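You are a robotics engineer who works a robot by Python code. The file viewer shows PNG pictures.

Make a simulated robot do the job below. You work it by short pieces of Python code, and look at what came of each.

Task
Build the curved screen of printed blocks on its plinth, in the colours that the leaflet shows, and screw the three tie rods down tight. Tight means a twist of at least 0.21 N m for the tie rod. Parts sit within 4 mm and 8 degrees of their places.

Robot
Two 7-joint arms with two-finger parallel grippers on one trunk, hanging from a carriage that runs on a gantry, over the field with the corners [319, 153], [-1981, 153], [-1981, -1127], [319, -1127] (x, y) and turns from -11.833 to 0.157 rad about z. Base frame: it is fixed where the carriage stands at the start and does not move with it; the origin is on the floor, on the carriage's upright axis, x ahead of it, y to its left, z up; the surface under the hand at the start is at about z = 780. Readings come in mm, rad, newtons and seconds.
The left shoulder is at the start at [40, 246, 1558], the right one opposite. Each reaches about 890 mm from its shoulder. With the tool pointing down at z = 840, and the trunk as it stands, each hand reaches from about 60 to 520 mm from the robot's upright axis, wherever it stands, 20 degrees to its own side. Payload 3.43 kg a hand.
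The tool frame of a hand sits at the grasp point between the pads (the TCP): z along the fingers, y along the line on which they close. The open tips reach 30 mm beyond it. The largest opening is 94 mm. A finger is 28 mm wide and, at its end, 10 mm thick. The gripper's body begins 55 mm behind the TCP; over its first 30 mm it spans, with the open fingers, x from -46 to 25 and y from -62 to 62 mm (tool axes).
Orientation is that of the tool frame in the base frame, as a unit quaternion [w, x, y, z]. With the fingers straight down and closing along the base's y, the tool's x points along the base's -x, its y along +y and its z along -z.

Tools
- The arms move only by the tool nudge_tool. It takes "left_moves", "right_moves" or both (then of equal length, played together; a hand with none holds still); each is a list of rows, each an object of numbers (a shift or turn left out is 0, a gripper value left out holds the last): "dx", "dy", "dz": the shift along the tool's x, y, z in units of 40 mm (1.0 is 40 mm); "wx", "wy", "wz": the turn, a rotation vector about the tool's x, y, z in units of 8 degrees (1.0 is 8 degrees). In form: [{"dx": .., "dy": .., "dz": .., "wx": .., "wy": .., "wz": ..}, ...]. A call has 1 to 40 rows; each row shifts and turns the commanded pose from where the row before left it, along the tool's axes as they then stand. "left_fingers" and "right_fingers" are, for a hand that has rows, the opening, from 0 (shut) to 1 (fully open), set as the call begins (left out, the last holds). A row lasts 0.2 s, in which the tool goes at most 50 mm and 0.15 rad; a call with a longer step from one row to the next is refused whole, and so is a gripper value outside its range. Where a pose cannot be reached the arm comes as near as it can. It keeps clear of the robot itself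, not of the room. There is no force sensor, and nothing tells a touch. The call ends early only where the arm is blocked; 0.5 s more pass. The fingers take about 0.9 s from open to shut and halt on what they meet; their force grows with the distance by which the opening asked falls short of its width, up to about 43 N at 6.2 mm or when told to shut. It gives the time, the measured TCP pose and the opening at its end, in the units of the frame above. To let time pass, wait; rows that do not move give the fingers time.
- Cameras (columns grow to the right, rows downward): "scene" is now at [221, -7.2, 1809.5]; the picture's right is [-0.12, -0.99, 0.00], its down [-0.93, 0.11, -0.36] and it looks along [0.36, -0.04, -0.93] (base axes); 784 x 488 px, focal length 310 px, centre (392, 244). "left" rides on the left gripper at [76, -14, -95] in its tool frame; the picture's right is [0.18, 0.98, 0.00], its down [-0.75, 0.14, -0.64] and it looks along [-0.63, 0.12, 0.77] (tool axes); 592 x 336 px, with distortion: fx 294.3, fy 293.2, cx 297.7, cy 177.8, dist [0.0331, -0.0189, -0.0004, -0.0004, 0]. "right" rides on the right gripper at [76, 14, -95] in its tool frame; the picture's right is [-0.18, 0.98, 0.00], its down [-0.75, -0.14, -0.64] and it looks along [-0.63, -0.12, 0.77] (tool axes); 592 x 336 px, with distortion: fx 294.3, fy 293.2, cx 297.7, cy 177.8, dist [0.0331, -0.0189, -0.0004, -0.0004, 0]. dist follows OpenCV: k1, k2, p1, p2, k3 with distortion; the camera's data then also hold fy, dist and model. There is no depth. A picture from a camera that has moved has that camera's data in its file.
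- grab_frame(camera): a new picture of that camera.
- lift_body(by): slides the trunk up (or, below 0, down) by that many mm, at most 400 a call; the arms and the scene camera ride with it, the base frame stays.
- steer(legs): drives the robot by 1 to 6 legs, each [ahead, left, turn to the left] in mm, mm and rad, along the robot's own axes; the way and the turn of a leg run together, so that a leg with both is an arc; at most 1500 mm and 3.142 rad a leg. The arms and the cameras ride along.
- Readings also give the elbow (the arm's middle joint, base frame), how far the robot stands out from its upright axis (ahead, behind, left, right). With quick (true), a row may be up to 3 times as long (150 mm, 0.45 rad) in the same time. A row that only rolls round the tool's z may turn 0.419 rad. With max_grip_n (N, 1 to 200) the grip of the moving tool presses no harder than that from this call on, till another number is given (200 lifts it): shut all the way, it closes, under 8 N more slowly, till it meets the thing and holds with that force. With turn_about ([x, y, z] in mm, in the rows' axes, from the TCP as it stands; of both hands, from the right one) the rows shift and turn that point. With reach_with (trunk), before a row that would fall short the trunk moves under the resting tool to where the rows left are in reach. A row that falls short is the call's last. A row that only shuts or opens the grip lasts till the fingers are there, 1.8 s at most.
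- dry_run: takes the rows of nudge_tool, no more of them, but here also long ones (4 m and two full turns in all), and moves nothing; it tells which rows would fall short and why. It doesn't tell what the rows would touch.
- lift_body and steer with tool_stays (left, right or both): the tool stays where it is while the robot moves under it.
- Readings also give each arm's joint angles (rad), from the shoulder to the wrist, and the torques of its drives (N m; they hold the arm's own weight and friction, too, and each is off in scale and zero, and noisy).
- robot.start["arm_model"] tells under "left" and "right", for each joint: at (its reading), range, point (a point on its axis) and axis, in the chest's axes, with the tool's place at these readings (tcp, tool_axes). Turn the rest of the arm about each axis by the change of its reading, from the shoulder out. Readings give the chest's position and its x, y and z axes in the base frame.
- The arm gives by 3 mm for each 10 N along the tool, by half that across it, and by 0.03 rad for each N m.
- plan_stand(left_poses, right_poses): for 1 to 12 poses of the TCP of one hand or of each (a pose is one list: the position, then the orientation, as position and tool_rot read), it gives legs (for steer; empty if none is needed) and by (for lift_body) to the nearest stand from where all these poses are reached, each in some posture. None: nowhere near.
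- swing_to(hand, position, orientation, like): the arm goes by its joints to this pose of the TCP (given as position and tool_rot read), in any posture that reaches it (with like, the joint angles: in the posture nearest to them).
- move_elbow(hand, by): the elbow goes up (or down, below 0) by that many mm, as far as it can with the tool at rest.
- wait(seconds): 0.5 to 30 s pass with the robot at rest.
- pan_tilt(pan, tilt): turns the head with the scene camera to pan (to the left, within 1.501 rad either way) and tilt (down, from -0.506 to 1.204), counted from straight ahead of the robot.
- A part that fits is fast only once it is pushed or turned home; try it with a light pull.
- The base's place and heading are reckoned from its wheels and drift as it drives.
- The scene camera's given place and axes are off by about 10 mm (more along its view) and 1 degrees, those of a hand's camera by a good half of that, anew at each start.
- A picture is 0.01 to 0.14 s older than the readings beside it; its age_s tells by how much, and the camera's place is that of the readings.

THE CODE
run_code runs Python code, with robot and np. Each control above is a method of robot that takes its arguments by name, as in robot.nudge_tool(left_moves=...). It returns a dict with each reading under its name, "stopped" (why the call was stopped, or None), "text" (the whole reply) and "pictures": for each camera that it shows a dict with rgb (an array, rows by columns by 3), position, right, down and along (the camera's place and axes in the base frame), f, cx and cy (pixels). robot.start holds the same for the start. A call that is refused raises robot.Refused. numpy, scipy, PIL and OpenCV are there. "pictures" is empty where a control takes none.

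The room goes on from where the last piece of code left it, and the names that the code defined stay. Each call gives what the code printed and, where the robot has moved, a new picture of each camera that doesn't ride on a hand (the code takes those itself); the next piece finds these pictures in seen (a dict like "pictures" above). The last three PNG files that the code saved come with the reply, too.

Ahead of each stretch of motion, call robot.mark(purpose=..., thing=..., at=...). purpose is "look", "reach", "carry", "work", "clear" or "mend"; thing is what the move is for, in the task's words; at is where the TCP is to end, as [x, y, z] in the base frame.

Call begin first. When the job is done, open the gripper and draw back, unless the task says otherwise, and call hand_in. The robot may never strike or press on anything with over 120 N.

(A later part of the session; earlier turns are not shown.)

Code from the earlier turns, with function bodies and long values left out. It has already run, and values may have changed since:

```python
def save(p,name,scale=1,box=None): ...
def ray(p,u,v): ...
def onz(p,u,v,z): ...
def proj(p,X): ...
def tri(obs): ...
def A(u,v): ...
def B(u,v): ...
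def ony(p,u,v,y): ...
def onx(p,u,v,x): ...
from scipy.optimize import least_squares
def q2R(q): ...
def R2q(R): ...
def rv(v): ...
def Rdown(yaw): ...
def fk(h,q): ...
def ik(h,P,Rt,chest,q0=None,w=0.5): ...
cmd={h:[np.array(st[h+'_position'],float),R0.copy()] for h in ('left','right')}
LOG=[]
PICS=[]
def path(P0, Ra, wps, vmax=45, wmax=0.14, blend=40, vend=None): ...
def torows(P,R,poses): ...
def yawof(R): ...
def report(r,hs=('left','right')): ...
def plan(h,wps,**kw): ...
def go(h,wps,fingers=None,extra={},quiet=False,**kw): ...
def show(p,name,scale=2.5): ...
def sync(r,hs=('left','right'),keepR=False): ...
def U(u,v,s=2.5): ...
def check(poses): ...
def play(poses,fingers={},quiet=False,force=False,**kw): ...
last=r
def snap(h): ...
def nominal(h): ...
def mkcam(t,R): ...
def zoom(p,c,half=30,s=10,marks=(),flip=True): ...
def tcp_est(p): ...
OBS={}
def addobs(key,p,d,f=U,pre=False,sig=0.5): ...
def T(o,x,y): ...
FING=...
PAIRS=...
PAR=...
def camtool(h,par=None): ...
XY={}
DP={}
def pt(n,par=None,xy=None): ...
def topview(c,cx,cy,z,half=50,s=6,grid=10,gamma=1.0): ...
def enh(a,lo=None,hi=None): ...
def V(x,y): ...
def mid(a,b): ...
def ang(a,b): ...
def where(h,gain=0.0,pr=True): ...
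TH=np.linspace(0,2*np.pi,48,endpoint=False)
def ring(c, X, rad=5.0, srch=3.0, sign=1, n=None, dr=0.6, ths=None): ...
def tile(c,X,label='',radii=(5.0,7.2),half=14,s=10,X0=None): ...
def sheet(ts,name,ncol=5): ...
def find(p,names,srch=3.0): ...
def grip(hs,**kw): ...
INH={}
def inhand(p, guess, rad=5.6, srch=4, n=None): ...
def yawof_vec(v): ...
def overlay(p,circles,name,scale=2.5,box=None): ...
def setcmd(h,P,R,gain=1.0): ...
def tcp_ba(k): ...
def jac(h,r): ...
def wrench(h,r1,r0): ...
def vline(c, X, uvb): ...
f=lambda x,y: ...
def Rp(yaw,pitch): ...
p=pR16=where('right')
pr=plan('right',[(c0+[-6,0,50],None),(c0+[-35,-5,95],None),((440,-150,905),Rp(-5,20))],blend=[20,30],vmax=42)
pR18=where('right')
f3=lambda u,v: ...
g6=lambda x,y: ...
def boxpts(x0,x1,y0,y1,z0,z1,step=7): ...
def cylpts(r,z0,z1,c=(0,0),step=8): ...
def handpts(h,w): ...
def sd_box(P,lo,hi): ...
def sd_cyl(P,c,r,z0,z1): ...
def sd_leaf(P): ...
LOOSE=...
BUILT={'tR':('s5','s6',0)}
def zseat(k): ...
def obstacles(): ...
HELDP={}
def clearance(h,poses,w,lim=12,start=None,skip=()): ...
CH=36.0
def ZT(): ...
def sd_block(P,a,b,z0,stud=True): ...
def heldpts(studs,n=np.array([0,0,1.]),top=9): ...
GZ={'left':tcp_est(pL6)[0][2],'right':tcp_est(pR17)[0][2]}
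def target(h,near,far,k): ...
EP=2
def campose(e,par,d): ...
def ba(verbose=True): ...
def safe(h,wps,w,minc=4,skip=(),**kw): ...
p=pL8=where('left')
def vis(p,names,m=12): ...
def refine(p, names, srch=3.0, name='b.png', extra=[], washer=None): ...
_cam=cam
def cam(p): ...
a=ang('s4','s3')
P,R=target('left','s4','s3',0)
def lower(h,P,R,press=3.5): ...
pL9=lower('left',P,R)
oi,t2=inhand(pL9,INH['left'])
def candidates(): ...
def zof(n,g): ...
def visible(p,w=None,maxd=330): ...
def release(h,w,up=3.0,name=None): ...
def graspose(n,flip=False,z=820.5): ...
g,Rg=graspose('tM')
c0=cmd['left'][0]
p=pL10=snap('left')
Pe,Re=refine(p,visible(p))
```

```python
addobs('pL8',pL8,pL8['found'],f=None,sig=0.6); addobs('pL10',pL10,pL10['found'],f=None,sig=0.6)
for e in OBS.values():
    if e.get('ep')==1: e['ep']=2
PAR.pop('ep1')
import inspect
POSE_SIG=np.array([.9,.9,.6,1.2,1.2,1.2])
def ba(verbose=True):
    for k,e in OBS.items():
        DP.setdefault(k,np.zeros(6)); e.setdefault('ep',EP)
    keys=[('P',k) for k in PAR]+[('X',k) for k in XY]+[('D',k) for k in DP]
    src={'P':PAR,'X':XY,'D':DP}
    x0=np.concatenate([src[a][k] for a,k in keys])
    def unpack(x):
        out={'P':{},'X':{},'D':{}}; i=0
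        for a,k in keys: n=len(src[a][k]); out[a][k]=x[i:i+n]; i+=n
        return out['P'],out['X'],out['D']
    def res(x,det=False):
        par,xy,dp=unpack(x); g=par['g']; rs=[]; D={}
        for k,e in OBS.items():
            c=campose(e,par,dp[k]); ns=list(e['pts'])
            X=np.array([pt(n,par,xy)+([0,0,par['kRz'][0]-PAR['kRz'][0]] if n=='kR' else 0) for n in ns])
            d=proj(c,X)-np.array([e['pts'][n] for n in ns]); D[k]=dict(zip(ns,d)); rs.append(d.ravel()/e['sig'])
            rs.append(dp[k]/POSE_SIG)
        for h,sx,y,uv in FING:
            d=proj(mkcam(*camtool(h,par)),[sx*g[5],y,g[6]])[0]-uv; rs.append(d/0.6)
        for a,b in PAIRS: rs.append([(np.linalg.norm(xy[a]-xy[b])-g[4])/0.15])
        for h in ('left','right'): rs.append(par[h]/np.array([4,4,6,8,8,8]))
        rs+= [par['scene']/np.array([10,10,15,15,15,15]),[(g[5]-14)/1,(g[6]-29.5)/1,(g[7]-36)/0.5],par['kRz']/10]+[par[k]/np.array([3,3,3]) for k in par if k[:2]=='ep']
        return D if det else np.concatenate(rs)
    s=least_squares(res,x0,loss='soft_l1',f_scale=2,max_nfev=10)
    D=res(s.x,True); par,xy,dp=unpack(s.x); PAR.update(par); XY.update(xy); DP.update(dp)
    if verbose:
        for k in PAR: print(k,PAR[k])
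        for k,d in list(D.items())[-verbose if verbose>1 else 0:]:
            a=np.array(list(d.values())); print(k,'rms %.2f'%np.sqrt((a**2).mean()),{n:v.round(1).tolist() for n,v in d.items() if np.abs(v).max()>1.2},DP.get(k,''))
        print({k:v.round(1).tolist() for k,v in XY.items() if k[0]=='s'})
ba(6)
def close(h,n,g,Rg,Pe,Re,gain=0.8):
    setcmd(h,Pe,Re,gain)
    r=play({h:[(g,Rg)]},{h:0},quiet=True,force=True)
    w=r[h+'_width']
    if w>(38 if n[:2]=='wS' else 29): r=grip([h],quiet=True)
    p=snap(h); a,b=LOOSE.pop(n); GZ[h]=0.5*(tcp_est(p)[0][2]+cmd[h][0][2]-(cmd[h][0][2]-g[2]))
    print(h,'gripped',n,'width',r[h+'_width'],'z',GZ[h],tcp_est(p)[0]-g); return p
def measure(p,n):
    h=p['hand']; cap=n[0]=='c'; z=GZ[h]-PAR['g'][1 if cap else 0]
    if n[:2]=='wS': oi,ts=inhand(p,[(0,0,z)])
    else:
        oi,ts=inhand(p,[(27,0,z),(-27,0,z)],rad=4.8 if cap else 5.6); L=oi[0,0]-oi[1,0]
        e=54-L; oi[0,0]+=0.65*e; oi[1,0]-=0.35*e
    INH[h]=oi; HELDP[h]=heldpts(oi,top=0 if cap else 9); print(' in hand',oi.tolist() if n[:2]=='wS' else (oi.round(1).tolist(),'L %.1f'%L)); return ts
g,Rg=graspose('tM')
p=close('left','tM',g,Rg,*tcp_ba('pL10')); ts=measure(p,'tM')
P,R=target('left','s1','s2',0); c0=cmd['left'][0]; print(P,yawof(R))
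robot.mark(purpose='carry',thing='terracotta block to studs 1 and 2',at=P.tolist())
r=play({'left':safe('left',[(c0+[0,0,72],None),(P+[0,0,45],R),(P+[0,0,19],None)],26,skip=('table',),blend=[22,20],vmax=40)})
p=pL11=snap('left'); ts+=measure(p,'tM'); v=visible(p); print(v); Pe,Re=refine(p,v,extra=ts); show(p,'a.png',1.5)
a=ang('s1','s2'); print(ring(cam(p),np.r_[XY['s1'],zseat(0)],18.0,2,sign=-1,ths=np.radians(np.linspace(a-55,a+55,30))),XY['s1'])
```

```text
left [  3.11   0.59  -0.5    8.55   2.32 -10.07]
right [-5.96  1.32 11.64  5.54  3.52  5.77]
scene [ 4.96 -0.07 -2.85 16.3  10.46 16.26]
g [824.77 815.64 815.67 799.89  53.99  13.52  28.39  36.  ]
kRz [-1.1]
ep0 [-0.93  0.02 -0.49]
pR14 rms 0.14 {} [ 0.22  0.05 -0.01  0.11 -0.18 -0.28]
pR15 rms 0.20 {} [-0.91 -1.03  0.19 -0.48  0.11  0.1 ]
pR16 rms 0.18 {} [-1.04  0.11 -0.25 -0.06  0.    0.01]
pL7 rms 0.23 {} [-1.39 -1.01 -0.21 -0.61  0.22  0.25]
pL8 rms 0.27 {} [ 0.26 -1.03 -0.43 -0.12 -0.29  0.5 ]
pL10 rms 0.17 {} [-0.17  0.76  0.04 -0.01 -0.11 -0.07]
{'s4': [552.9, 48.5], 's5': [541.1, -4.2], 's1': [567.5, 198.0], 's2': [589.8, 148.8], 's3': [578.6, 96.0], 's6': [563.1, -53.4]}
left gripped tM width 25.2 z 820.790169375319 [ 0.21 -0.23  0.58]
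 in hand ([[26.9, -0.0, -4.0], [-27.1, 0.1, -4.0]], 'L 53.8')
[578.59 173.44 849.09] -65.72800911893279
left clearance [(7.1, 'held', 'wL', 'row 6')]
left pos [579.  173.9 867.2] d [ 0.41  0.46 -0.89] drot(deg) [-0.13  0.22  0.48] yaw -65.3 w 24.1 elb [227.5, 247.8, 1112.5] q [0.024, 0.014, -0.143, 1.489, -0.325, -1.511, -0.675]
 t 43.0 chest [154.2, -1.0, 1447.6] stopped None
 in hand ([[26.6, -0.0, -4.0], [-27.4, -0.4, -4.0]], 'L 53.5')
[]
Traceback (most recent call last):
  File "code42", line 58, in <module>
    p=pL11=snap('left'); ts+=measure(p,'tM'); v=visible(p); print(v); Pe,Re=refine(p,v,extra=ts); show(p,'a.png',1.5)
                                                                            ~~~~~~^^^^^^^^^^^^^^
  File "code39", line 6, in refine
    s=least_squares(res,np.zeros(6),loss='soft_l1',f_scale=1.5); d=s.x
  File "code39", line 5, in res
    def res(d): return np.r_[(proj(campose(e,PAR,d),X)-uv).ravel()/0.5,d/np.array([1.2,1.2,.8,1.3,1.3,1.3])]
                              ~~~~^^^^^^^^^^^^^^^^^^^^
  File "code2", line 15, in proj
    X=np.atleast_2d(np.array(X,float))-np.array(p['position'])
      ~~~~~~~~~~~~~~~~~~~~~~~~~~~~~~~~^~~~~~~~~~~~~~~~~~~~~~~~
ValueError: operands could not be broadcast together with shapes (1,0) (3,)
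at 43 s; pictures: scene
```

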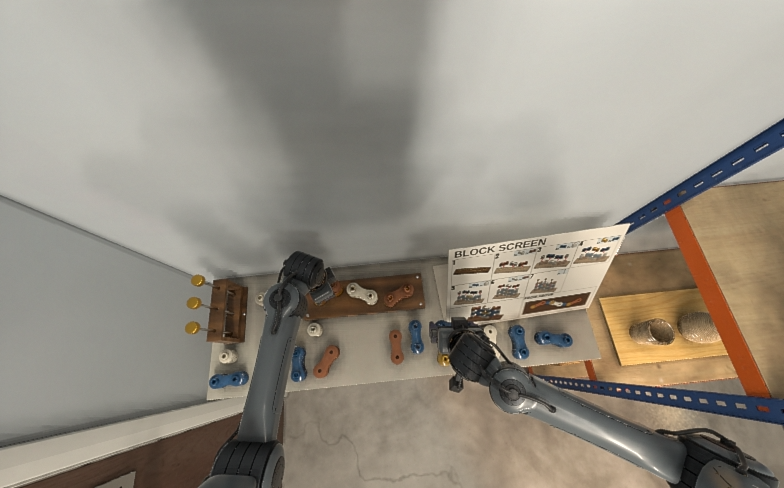

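```python
p=pL11
a=ang('s1','s2'); print(ring(cam(p),np.r_[XY['s1'],zseat(0)],18.0,2.5,sign=-1,ths=np.radians(np.linspace(a-55,a+55,30))),XY['s1'])
overlay(p,[(np.r_[XY['s1'],zseat(0)],18.2,(0,255,0))]+[(pt(n),4,(255,0,0)) for n in ('kFL','kBL')]+[(pt(n),5.6,(255,0,255)) for n in candidates()],'a.png',2.5)
```

```text
(array([567.93, 197.67, 807.77]), np.float64(0.7655634060707295)) [567.53 197.97]
at 43 s; pictures: a.png
```

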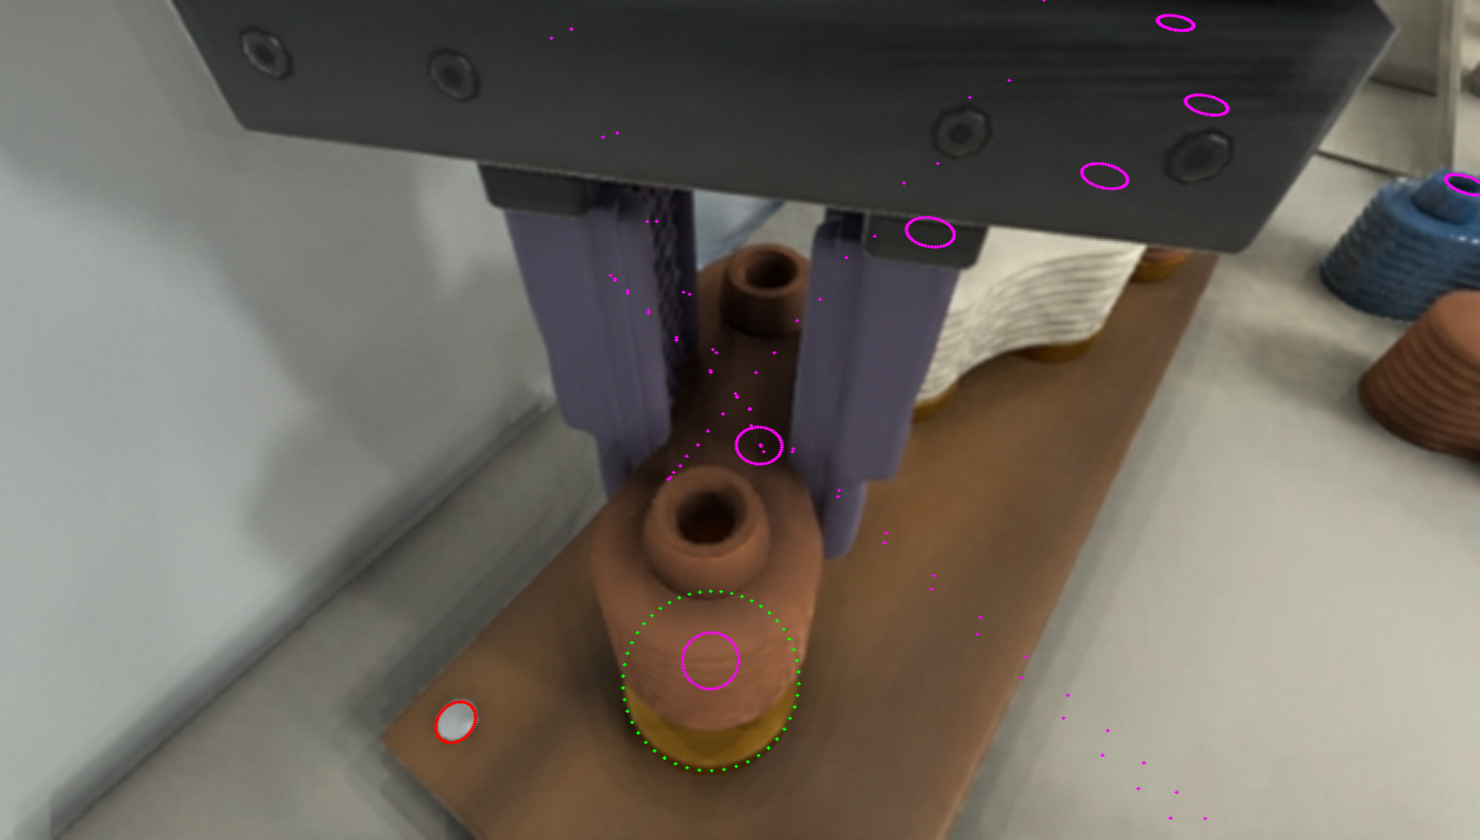

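```python
Pe,Re=tcp_est(pL11); Pe=Pe+[-0.3,0.3,0]; setcmd('left',Pe,Re,0.7)
P,R=target('left','s1','s2',0)
p=pL12=lower('left',P,R)
oi,t2=inhand(p,INH['left']); print(oi-INH['left'])
dz=tcp_est(p)[0][2]-P[2]
assert abs(dz)<1.8
robot.mark(purpose='clear',thing='terracotta block',at=(P+[0,0,50]).tolist())
release('left',46); BUILT['tM']=('s1','s2',0)
# right: blue block, lengthwise and tilted
def targetB(k=1):
    o=INH['right']; R=Rp(ang('s4','s5')-90,20); 
    Rg=tcp_ba('pR16')[1]; R=rv([0,0,np.radians(ang('s4','s5')-yawof_vec(Rg@(o[0]-o[1])))])@Rg
    P=np.r_[mid('s4','s5'),zof('s4_%d'%(k+1),PAR['g'])]-R@o.mean(0); return P,R
Pe,Re=tcp_ba('pR16'); nB=Re.T@np.array([0,0,-1.]); g0=np.array([Re.T@(pt(n)-Pe) for n in ('bBa','bBb')])
oa,_=inhand(pR16,g0,n=nB); ob_,ts=inhand(pR18,g0,n=nB); INH['right']=g0+(ob_-oa); print(INH['right']); HELDP['right']=heldpts(INH['right'],nB)
PB,RB=targetB(); print(PB,yawof(RB))
gs=np.r_[XY['wS3'],820.5]; Rs=Rdown(-45); c0=cmd['left'][0]
pl=safe('left',[(c0+[0,0,58],None),(gs+[0,0,75],Rs),(gs,None)],54,blend=[20,25],vmax=40)
pr=safe('right',[(cmd['right'][0]+[20,55,28],None),(PB+[0,0,45],RB),(PB+[0,0,20],None)],89,blend=[30,20],vmax=30)
print(len(pl),len(pr),check({'left':pl,'right':pr}))
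```

```text
left seat: est-target [0.08 0.12 0.42]
[[-0.3 -0.   0. ]
 [ 0.2 -0.1  0. ]]
left open 46.2
[[ -8.42  26.81  -0.68]
 [ -8.41 -27.21  -0.4 ]]
[539.49  24.01 885.66] -12.637068750170716
left clearance [(-0.3, 'fingers', 'plinth', 'row 7'), (9.3, 'fingers', 'wS3', 'row 6'), (11.0, 'fingers', 'table', 'row 7'), (11.7, 'fingers', 'tM', 'row 1'), (11.7, 'fingers', 'wS4', 'row 7')]
Traceback (most recent call last):
  File "code44", line 19, in <module>
    pl=safe('left',[(c0+[0,0,58],None),(gs+[0,0,75],Rs),(gs,None)],54,blend=[20,25],vmax=40)
  File "code38", line 55, in safe
    if cl and cl[0][0]<minc: raise RuntimeError('too close; nothing moved')
                             ^^^^^^^^^^^^^^^^^^^^^^^^^^^^^^^^^^^^^^^^^^^^^^
RuntimeError: too close; nothing moved
at 45 s; pictures: scene
```

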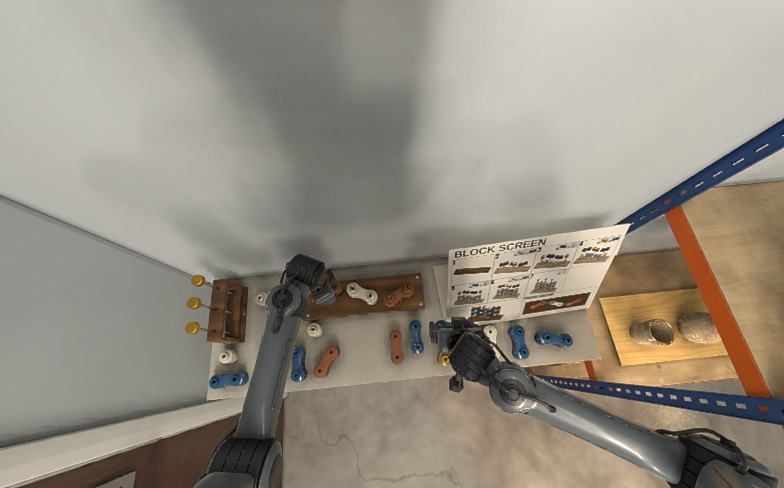

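```python
Rs=Rdown(-85)
pl=safe('left',[(c0+[0,0,58],None),(gs+[0,0,75],Rs),(gs,None)],54,blend=[20,25],vmax=35)
pr=safe('right',[(cmd['right'][0]+[20,55,28],None),(PB+[0,0,45],RB),(PB+[0,0,20],None)],89,blend=[30,20],vmax=30)
print(len(pl),len(pr))
robot.mark(purpose='carry',thing='blue block to studs 4 and 5, second course; left reaches for a white single',at=PB.tolist())
r=play({'left':pl,'right':pr},{'left':54})
pL13=snap('left'); pR19=snap('right'); show(pR19,'a.png',2); show(pL13,'c.png',1.5); print(visible(pR19),visible(pL13))
```

```text
left clearance [(9.3, 'fingers', 'wS3', 'row 7'), (11.0, 'fingers', 'table', 'row 8'), (11.9, 'fingers', 'tM', 'row 1')]
right clearance []
9 9
left pos [524.4 277.9 818.8] d [ 0.49  1.2  -1.7 ] drot(deg) [0.   0.   0.03] yaw -85.0 w 54.3 elb [187.8, 281.7, 1111.3] q [-0.115, 0.103, 0.079, 1.489, -0.536, -1.351, -1.03]
right pos [539.2  23.8 905.6] d [-0.29 -0.21 -0.06] drot(deg) [0.17 0.14 0.36] yaw -12.3 w 89.2 elb [294.2, -268.4, 1123.3] q [0.258, 0.154, -1.159, 1.553, 0.347, -1.443, 1.028]
 t 47.3 chest [154.2, -0.9, 1447.6] stopped None
['s3_1'] ['bLMf', 'wS3']
at 47 s; pictures: scene, a.png, c.png
```

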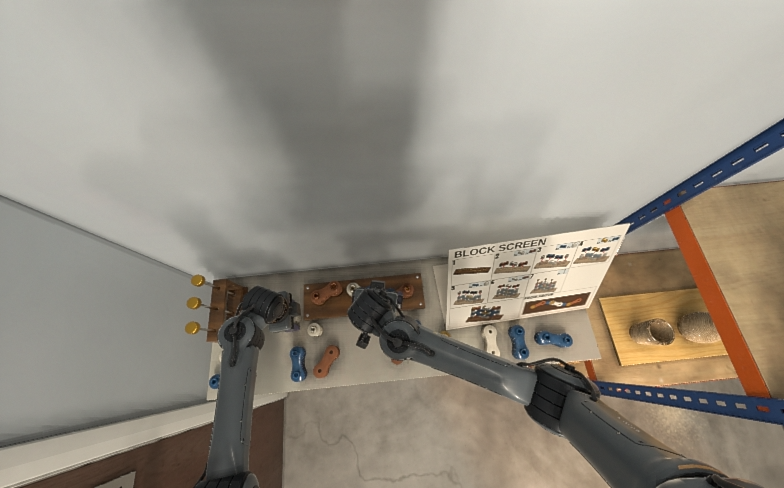

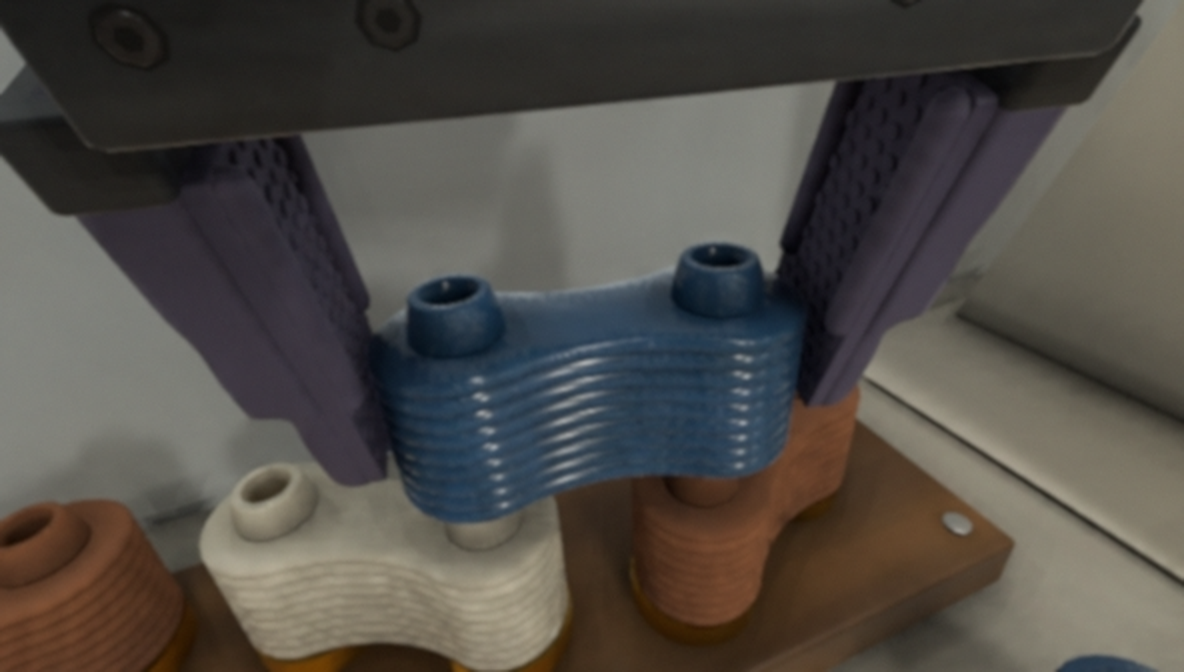

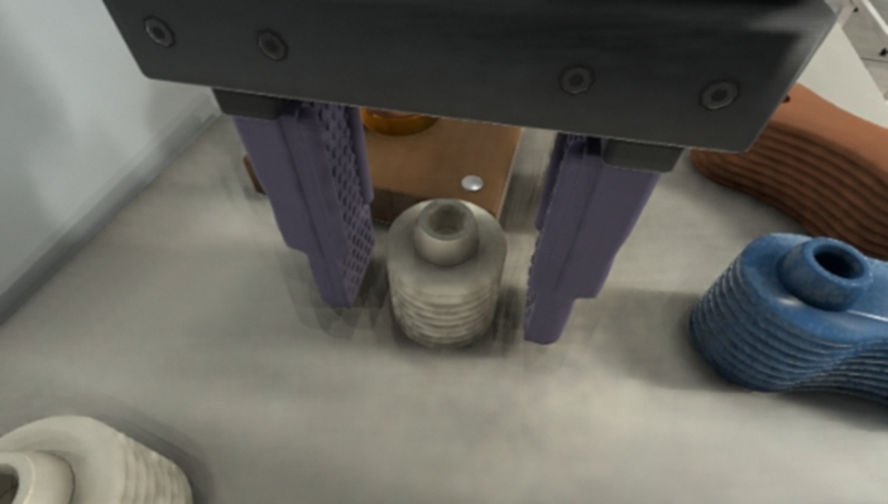

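```python
def find(p,names,srch=3.0):
    c=cam(p); out={}; ts=[]
    for n in names:
        X0=pt(n); rad=4.8 if (n[0]=='c' or n.endswith('_5')) else 4.0 if n[0]=='k' else 5.6
        X,sc=ring(c,X0,rad,srch,sign=-1 if n[0]=='k' else 1); out[n]=proj(c,X)[0]
        ts.append(tile(c,X,'%s %.1f %.1f s%.2f'%(n,*(X-X0)[:2],sc),(rad,7.6),X0=X0))
    return out,ts
PeL,ReL=refine(pL13,['bLMf','wS3','kFL'],name='c.png')
Pe,Re=refine(pR19,['s3_1','s2_1','kFR'])
X=[Pe+Re@o for o in INH['right']]; print(X[0][:2]-XY['s4'],X[1][:2]-XY['s5'],X[0][2]-zof('s4_2',PAR['g']),X[1][2]-zof('s4_2',PAR['g']))
overlay(pR19,[(np.r_[XY[n],zseat(1)],9.5,(0,255,0)) for n in ('s3','s4','s5')]+[(np.r_[XY[n],zseat(0)],18.2,(0,255,0)) for n in ('s4','s5')]+[(x-[0,0,45],17.5,(255,0,0)) for x in X]+[(x,7.4,(255,0,0)) for x in X],'a.png',4,(400,450,1900,1344))
```

```text
refined [524.5  277.82 819.53] shift [-0.49  0.34  0.42  0.29  0.04  0.02] res {'bLMf': 0.1, 'wS3': 0.45, 'kFL': 0.65} vs cmd [ 0.59  1.12 -0.97]
refined [538.18  22.77 904.06] shift [-0.68 -0.15 -1.39  1.48 -0.04 -0.54] res {'s3_1': 0.8, 's2_1': 0.3, 'kFR': 1.45} vs cmd [-1.31 -1.23 -1.61]
[-1.43 -1.15] [-1.14 -1.26] 18.45625512650065 18.269861069726517
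at 47 s; pictures: c.png, b.png, a.png
```

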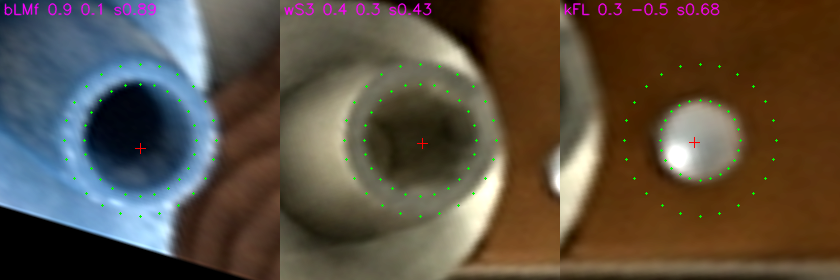

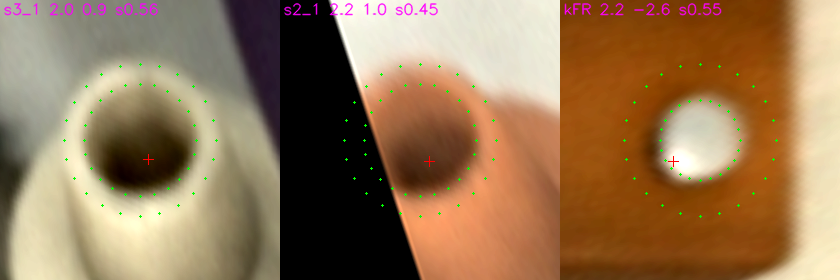

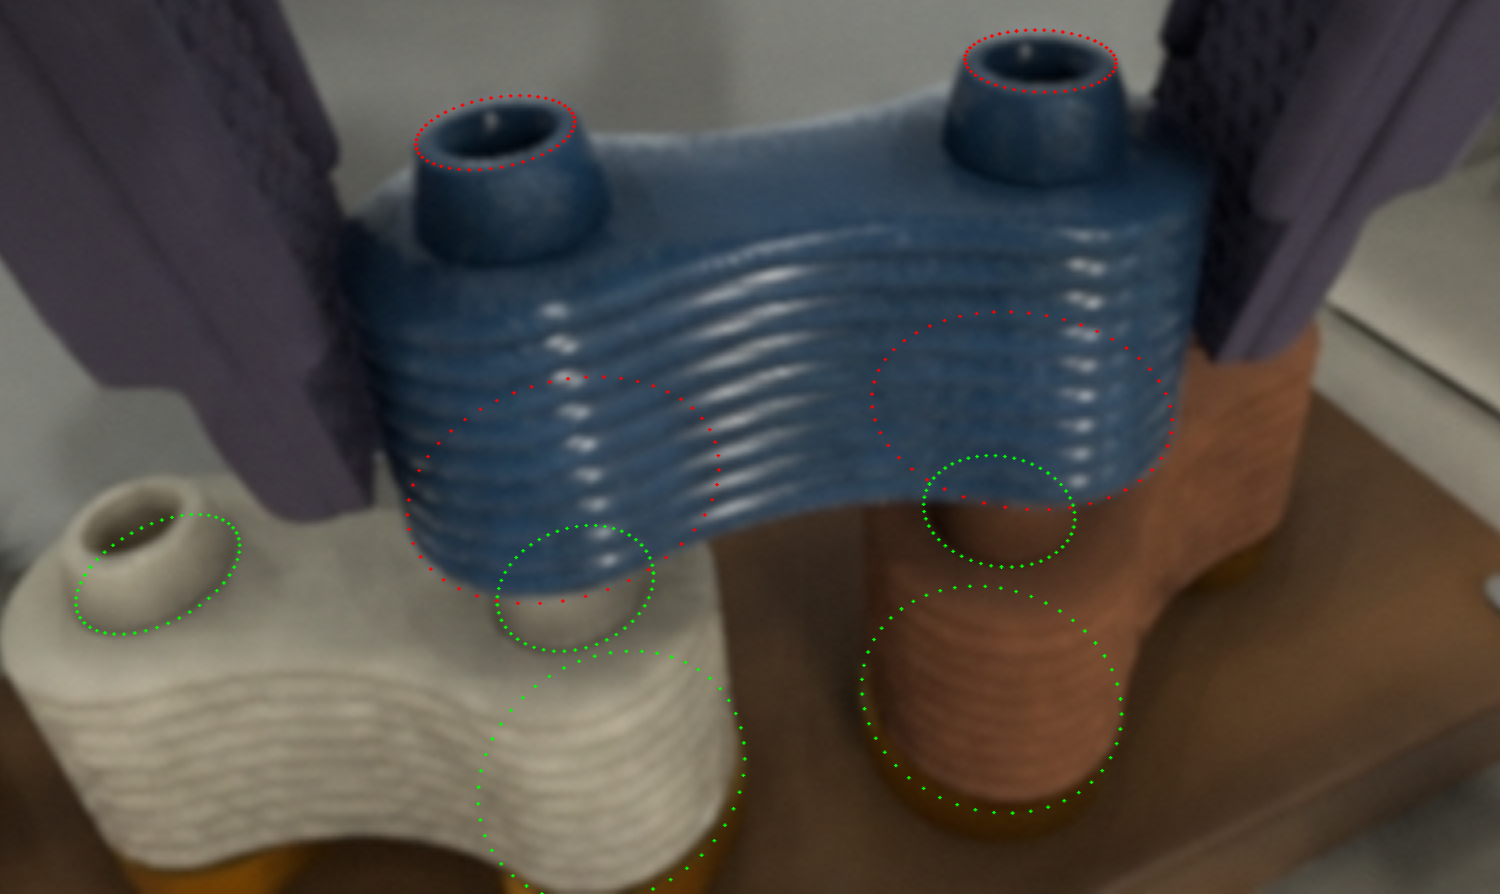

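```python
setcmd('right',Pe+[0,0,0.7],Re,0.75)
PB,RB=targetB()
p=pR20=lower('right',PB,RB)
ob_,ts=inhand(p,INH['right'],n=nB); print(ob_-INH['right'])
Pe,Re=refine(p,['s3_1','kFR'],extra=ts); print(Pe-PB)
show(p,'a.png',2)
```

```text
right seat: est-target [ 0.67  0.86 -0.04]
[[-0.19 -0.1   0.07]
 [-0.09  0.    0.03]]
refined [540.3   23.84 885.15] shift [ 0.14 -1.02 -0.48  1.38 -0.05 -1.17] res {'s3_1': 0.6, 'kFR': 1.5} vs cmd [ 0.81 -0.17  2.99]
[ 0.81 -0.17 -0.51]
at 48 s; pictures: scene, b.png, a.png
```

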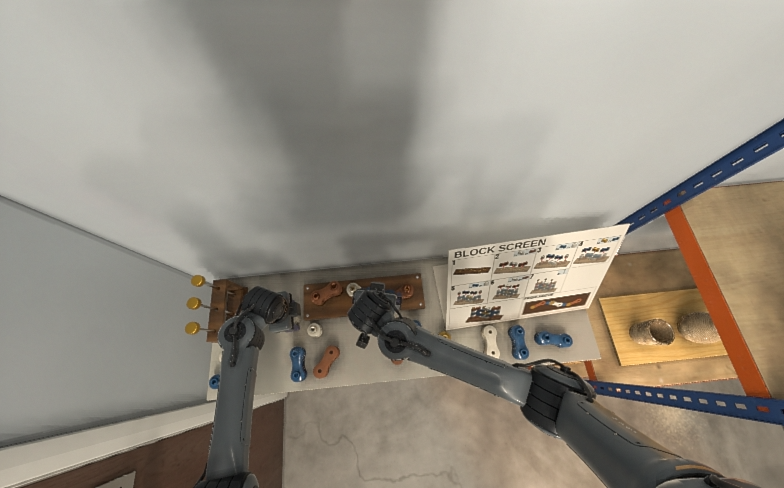

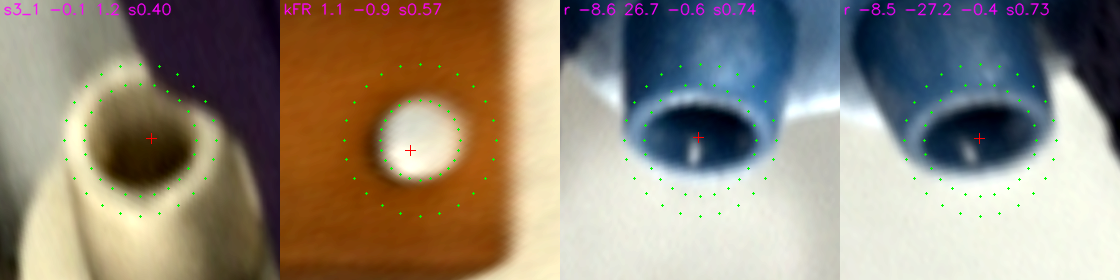

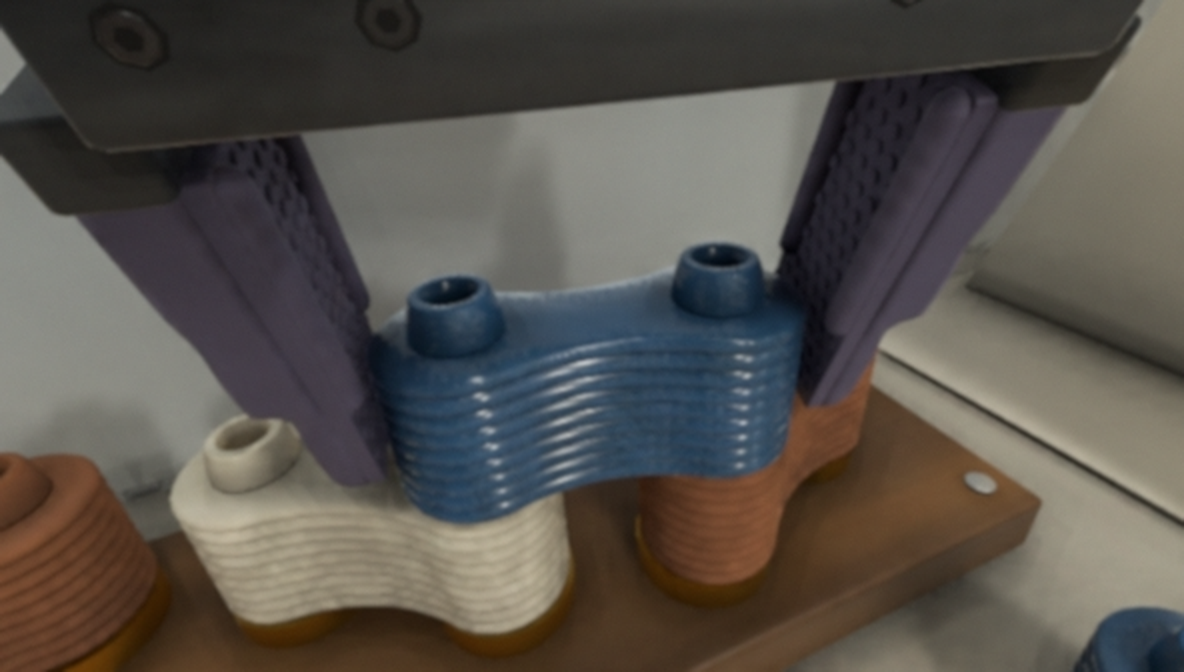

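```python
def check(poses):
    n=max(len(p) for p in poses.values())
    t=robot.dry_run(**{h+'_moves':torows(*cmd[h],list(p)+[p[-1]]*(n-len(p))) for h,p in poses.items()})['text']
    if 'fall short' in t or 'every row is in reach' not in t: print(t); return False
    return True
def swap(hrel,w,hcl,n,g,Rg,Pe,Re,up=3.0):
    # one hand lets go while the other closes
    setcmd(hcl,Pe,Re,0.8); P,R=cmd[hrel]; P1=P+[0,0,up]; HELDP.pop(hrel,None)
    r=play({hrel:[(P1,R),(P1,R)],hcl:[(g,Rg),(g,Rg)]},{hrel:w,hcl:0},quiet=True,force=True)
    if r[hrel+'_width']<w-2.5 or r[hcl+'_width']>(37 if n[:2]=='wS' else 29): r=play({hrel:[(P1,R)],hcl:[(g,Rg)]},quiet=True,force=True)
    p=snap(hcl); LOOSE.pop(n); GZ[hcl]=0.6*tcp_est(p)[0][2]+0.4*g[2]
    print(hrel,'open',r[hrel+'_width'],'|',hcl,'gripped',n,'width',r[hcl+'_width'],'z %.1f'%GZ[hcl]); return p
def targetS(h,s,k,yaw):
    R=Rdown(yaw); o=INH[h][0]; P=np.r_[XY[s],0]-R@np.array([o[0],o[1],0]); P[2]=GZ[h]+28.3+CH*k; return P,R
robot.mark(purpose='clear',thing='blue block; left grips white single',at=(PB+[0,0,50]).tolist())
p=swap('right',94,'left','wS3',gs,Rs,PeL,ReL); BUILT['bB']=('s4','s5',1)
ts=measure(p,'wS3')
P,R=targetS('left','s1',1,-75); c0=cmd['left'][0]
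pl=safe('left',[(c0+[0,0,75],None),(P+[0,0,42],R),(P+[0,0,19],None)],35,skip=('table',),blend=[25,18],vmax=35)
gR_,RgR=graspose('bM'); c1,R1=cmd['right']
pr=safe('right',[(c1-48*R1[:,2],None),(gR_+[0,0,85],RgR),(gR_+[0,0,55],None)],94,minc=1,blend=[10,15],vmax=35)
print(len(pl),len(pr),[x[0] for x in pr[:3]],check({'left':pl,'right':pr})); sheet(ts,'b.png')
```

```text
right open 93.6 | left gripped wS3 width 35.1 z 820.7
 in hand [[-0.20000000000000007, -1.1102230246251565e-16, -4.036540765877476]]
left clearance [(10.9, 'held', 'plinth', 'row 0')]
right clearance [(2.2, 'fingers', 'bB', 'row 0')]
7 8 [array([533.92,  25.35, 900.8 ]), array([521.98,  25.47, 927.81]), array([501.24,   4.23, 923.95])] True
at 50 s; pictures: scene, b.png
```

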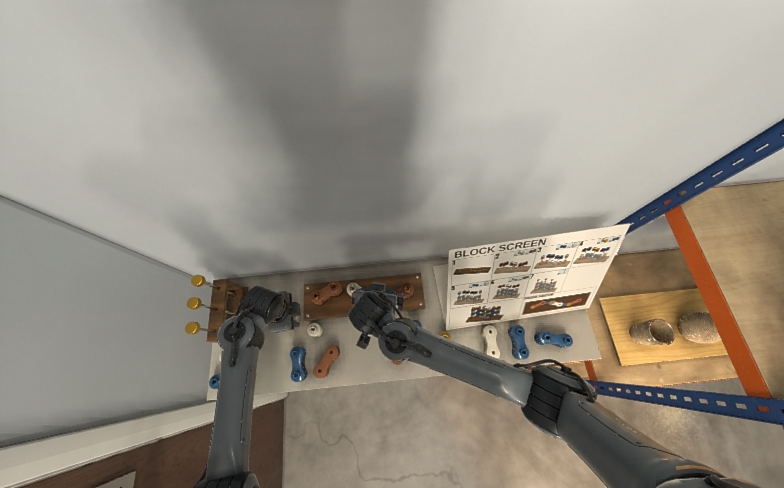

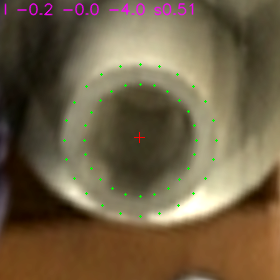

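```python
pr=safe('right',[(c1-55*R1[:,2],None),(gR_+[0,0,85],RgR)],94,minc=1,blend=[12],vmax=30)
robot.mark(purpose='carry',thing='white single to stud 1, second course; right reaches for a blue block',at=P.tolist())
r=play({'left':pl,'right':pr})
def arc(p,s,k,yaw,rad=None,srch=3,span=50):
    # near rim of whatever stands under the held block
    rad=rad or (18.0 if k==0 else 17.6); c=cam(p); th=np.radians(np.linspace(yaw+180-span,yaw+180+span,30)); X0=np.r_[XY[s],zseat(k)-(0 if k==0 else 1.5)]
    b=max([ring(c,X0,rad,srch,sign=sg,ths=th) for sg in (1,-1)],key=lambda t:t[1]); return (b[0]-X0)[:2],round(b[1],2)
p=pL14=snap('left'); ts=measure(p,'wS3'); v=visible(p)+['kBL']; print(v); Pe,Re=refine(p,v,extra=ts)
print(arc(p,'s1',1,-75))
overlay(p,[(np.r_[XY['s1'],zseat(1)-1.5],17.6,(0,255,0))],'a.png',2)
```

```text
right clearance [(2.2, 'fingers', 'bB', 'row 0')]
left pos [568.4 197.1 903.8] d [ 0.92 -1.06 -0.23] drot(deg) [-0.07 -0.09 -0.21] yaw -75.2 w 0.3 elb [215.7, 237.1, 1107.5] q [-0.026, -0.026, -0.007, 1.642, -0.503, -1.621, -0.808]
right pos [435.2 -65.  906. ] d [-0.8   0.24  0.5 ] drot(deg) [-0.34 -0.11 -0.34] yaw -0.2 w 93.6 elb [150.2, -286.2, 1112.6] q [-0.197, 0.183, -0.686, 1.878, 0.178, -1.613, 0.534]
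 t 51.7 chest [154.2, -1.0, 1447.6] stopped None
 in hand [[3.8, 1.5, -4.036540765877476]]
['cLf', 'kBL']
refined [568.82 198.06 904.79] shift [ 0.4   1.26  0.42  0.12 -0.03 -0.23] res {'cLf': 0.1, 'kBL': 0.2} vs cmd [ 1.34 -0.11  0.76]
(array([2.3, 1.9]), np.float64(0.26))
at 52 s; pictures: scene, b.png, a.png
```

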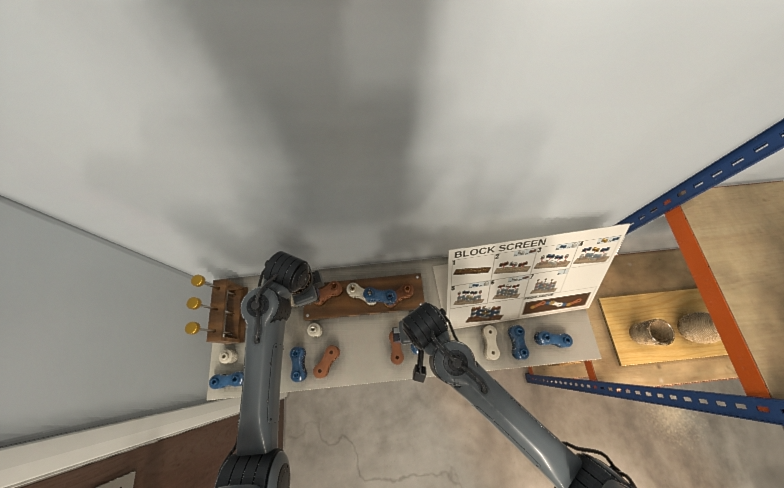

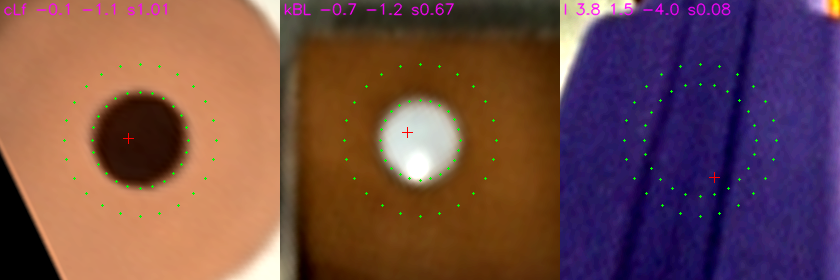

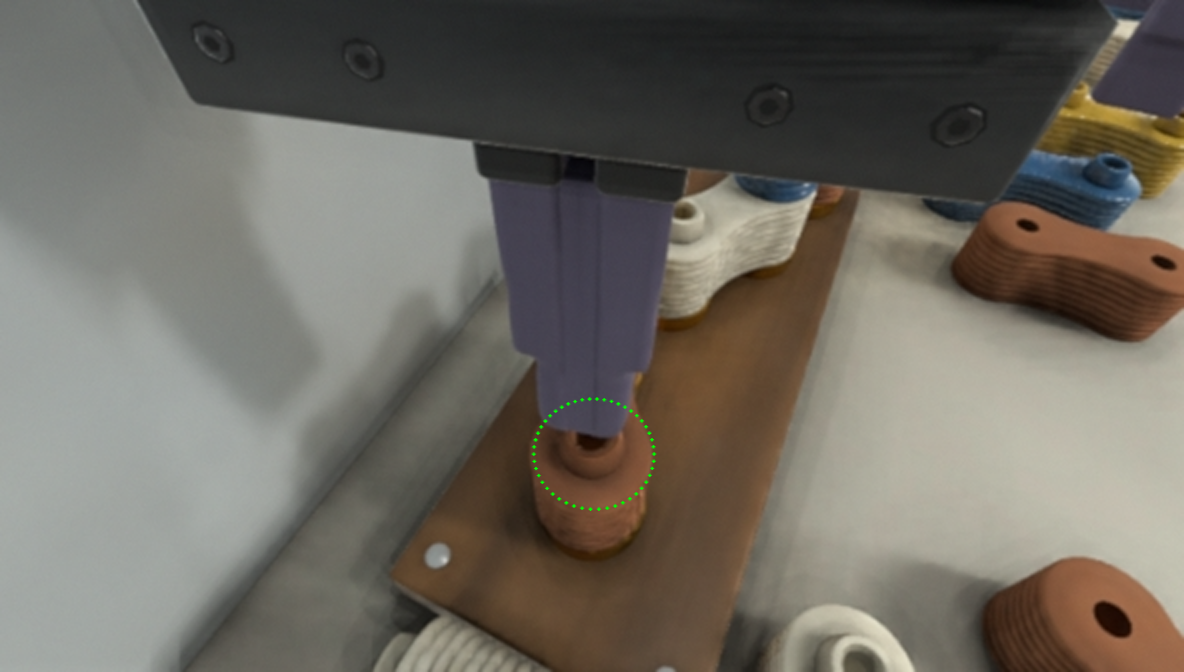

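```python
HELDP.pop('left',None)
sc5=snap('scene'); save(sc5,'a.png',8,(205,260,345,400))
save(enh(np.ascontiguousarray(pL14['rgb'][::-1,::-1])[240:336,140:400],30,230),'b.png',5)
pg=PICS[pL14['id']-1]; print(pg['hand'],pg['r']['clock']); show(pg,'c.png',2.5)
```

```text
left 49.6
at 52 s; pictures: a.png, b.png, c.png
```

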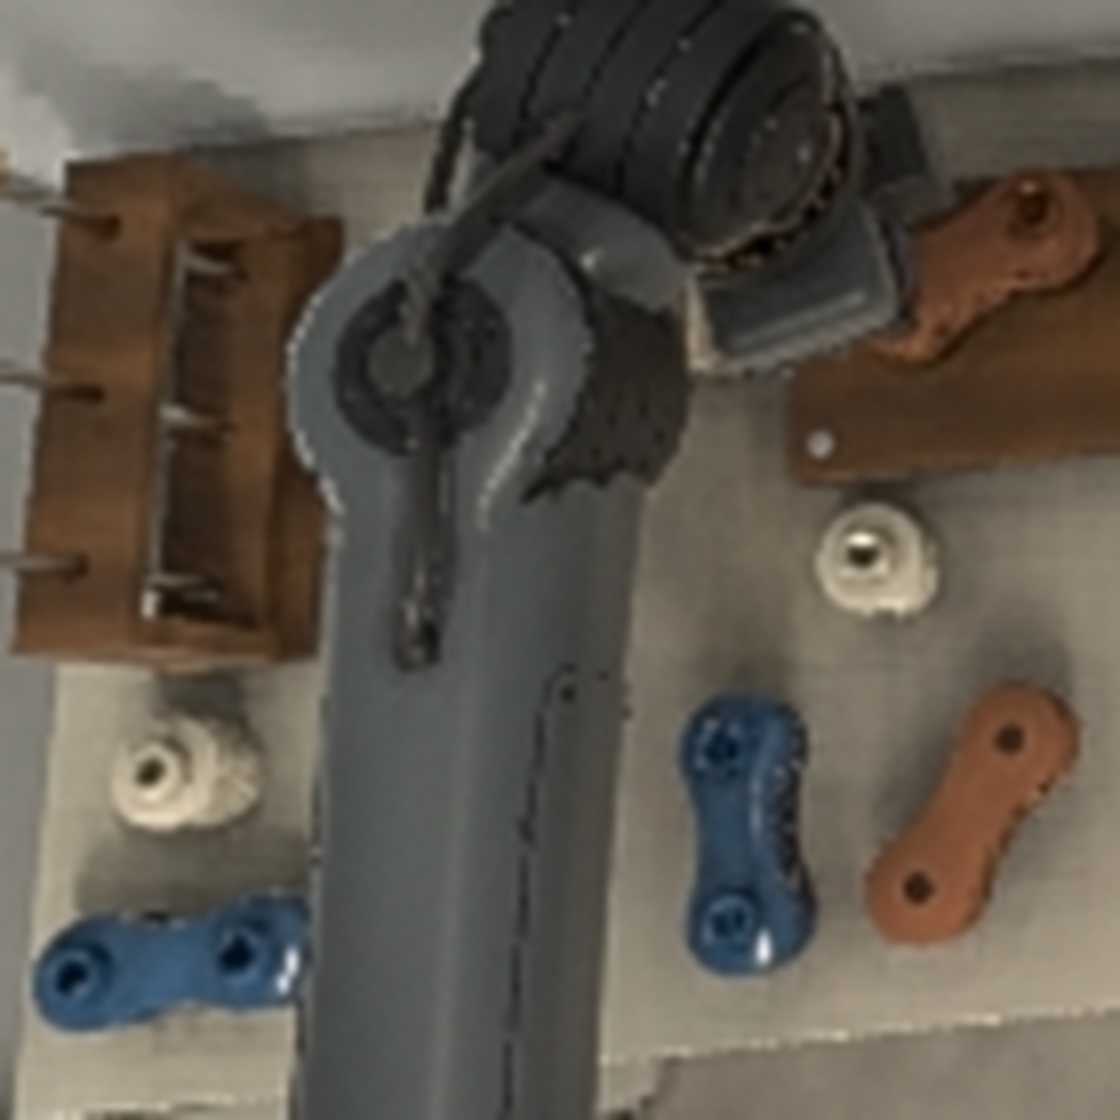

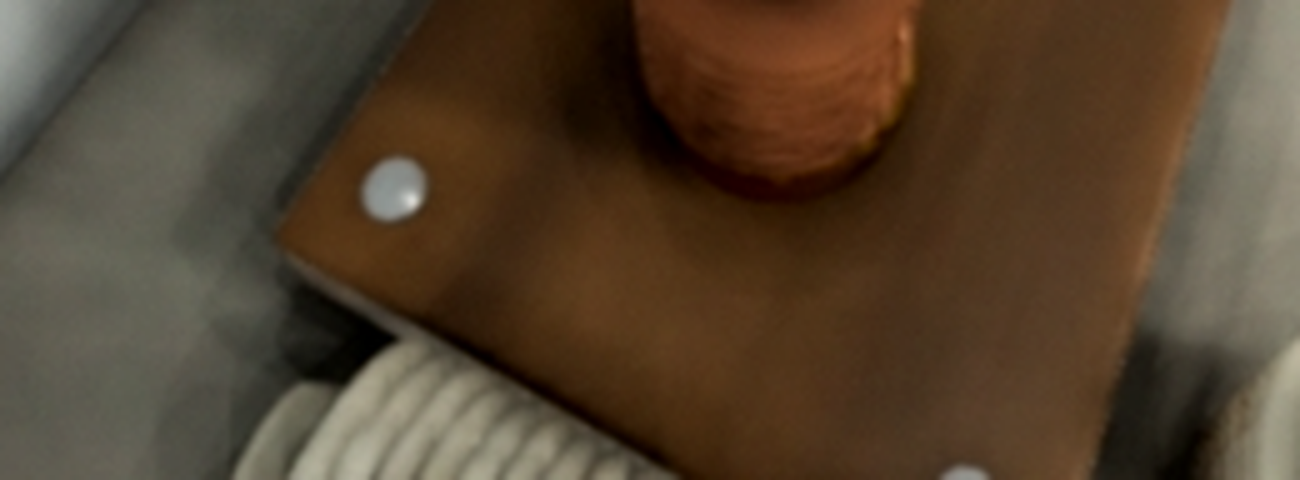

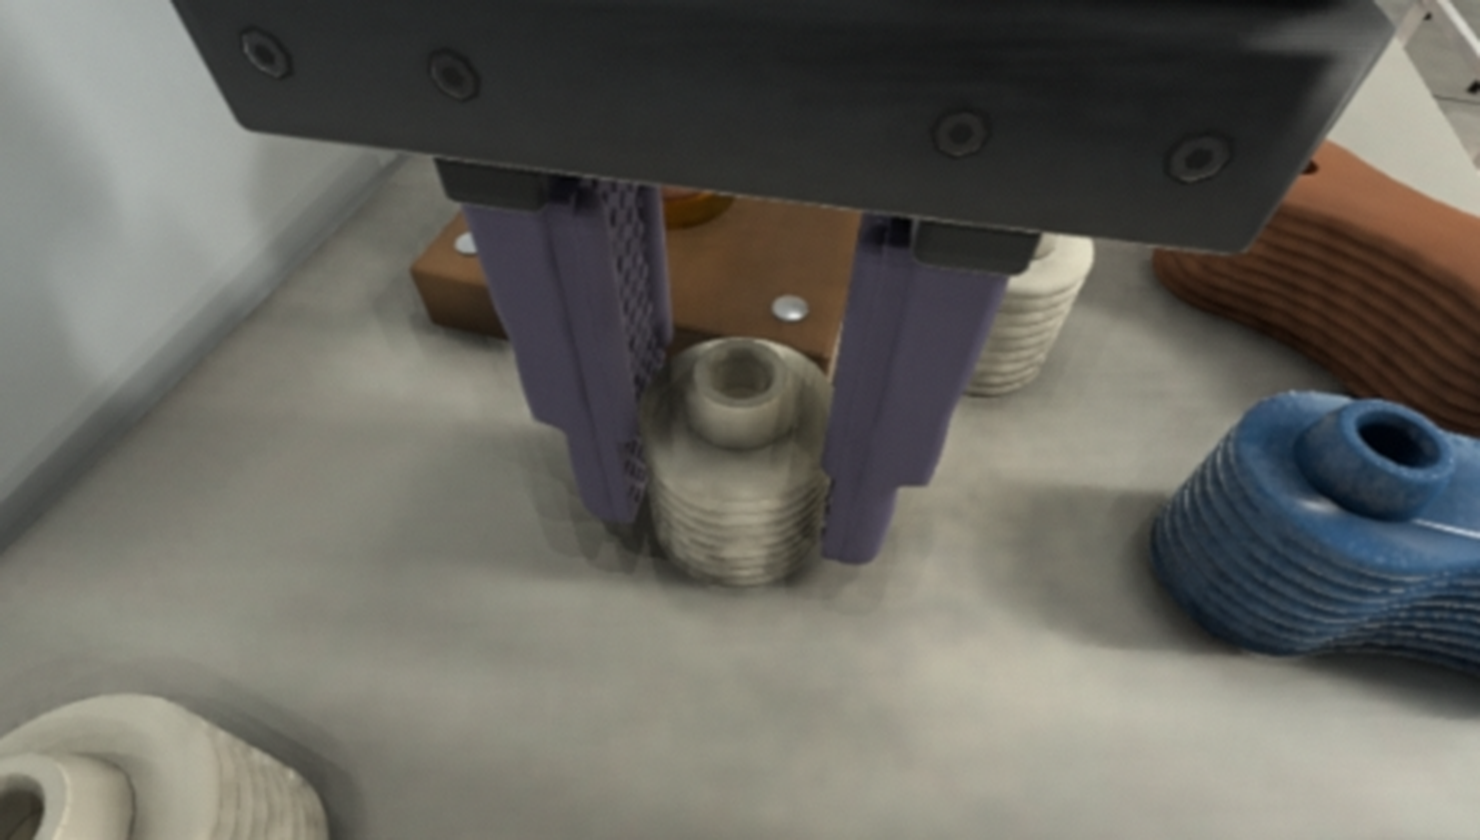

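```python
setcmd('left',*pL14['ref'],0.7)
robot.mark(purpose='mend',thing='fallen white single',at=[578,268,816])
r=play({'left':safe('left',[((578,272,890),Rdown(-90))],66,vmax=30)},{'left':66})
p=pL15=snap('left'); show(p,'a.png',2.5); v=visible(p); print(v,r['left_width'])
```

```text
left clearance []
left pos [577.6 272.2 889.8] d [-0.4  0.2 -0.2] drot(deg) [ 0.16  0.   -0.  ] yaw -90.0 w 66.5 elb [229.6, 254.0, 1107.5] q [0.017, 0.003, 0.19, 1.557, -0.675, -1.574, -1.087]
 t 53.0 chest [154.2, -1.0, 1447.6] stopped None
['bLMf', 'cLf', 's1_1'] 66.5
at 53 s; pictures: scene, a.png
```

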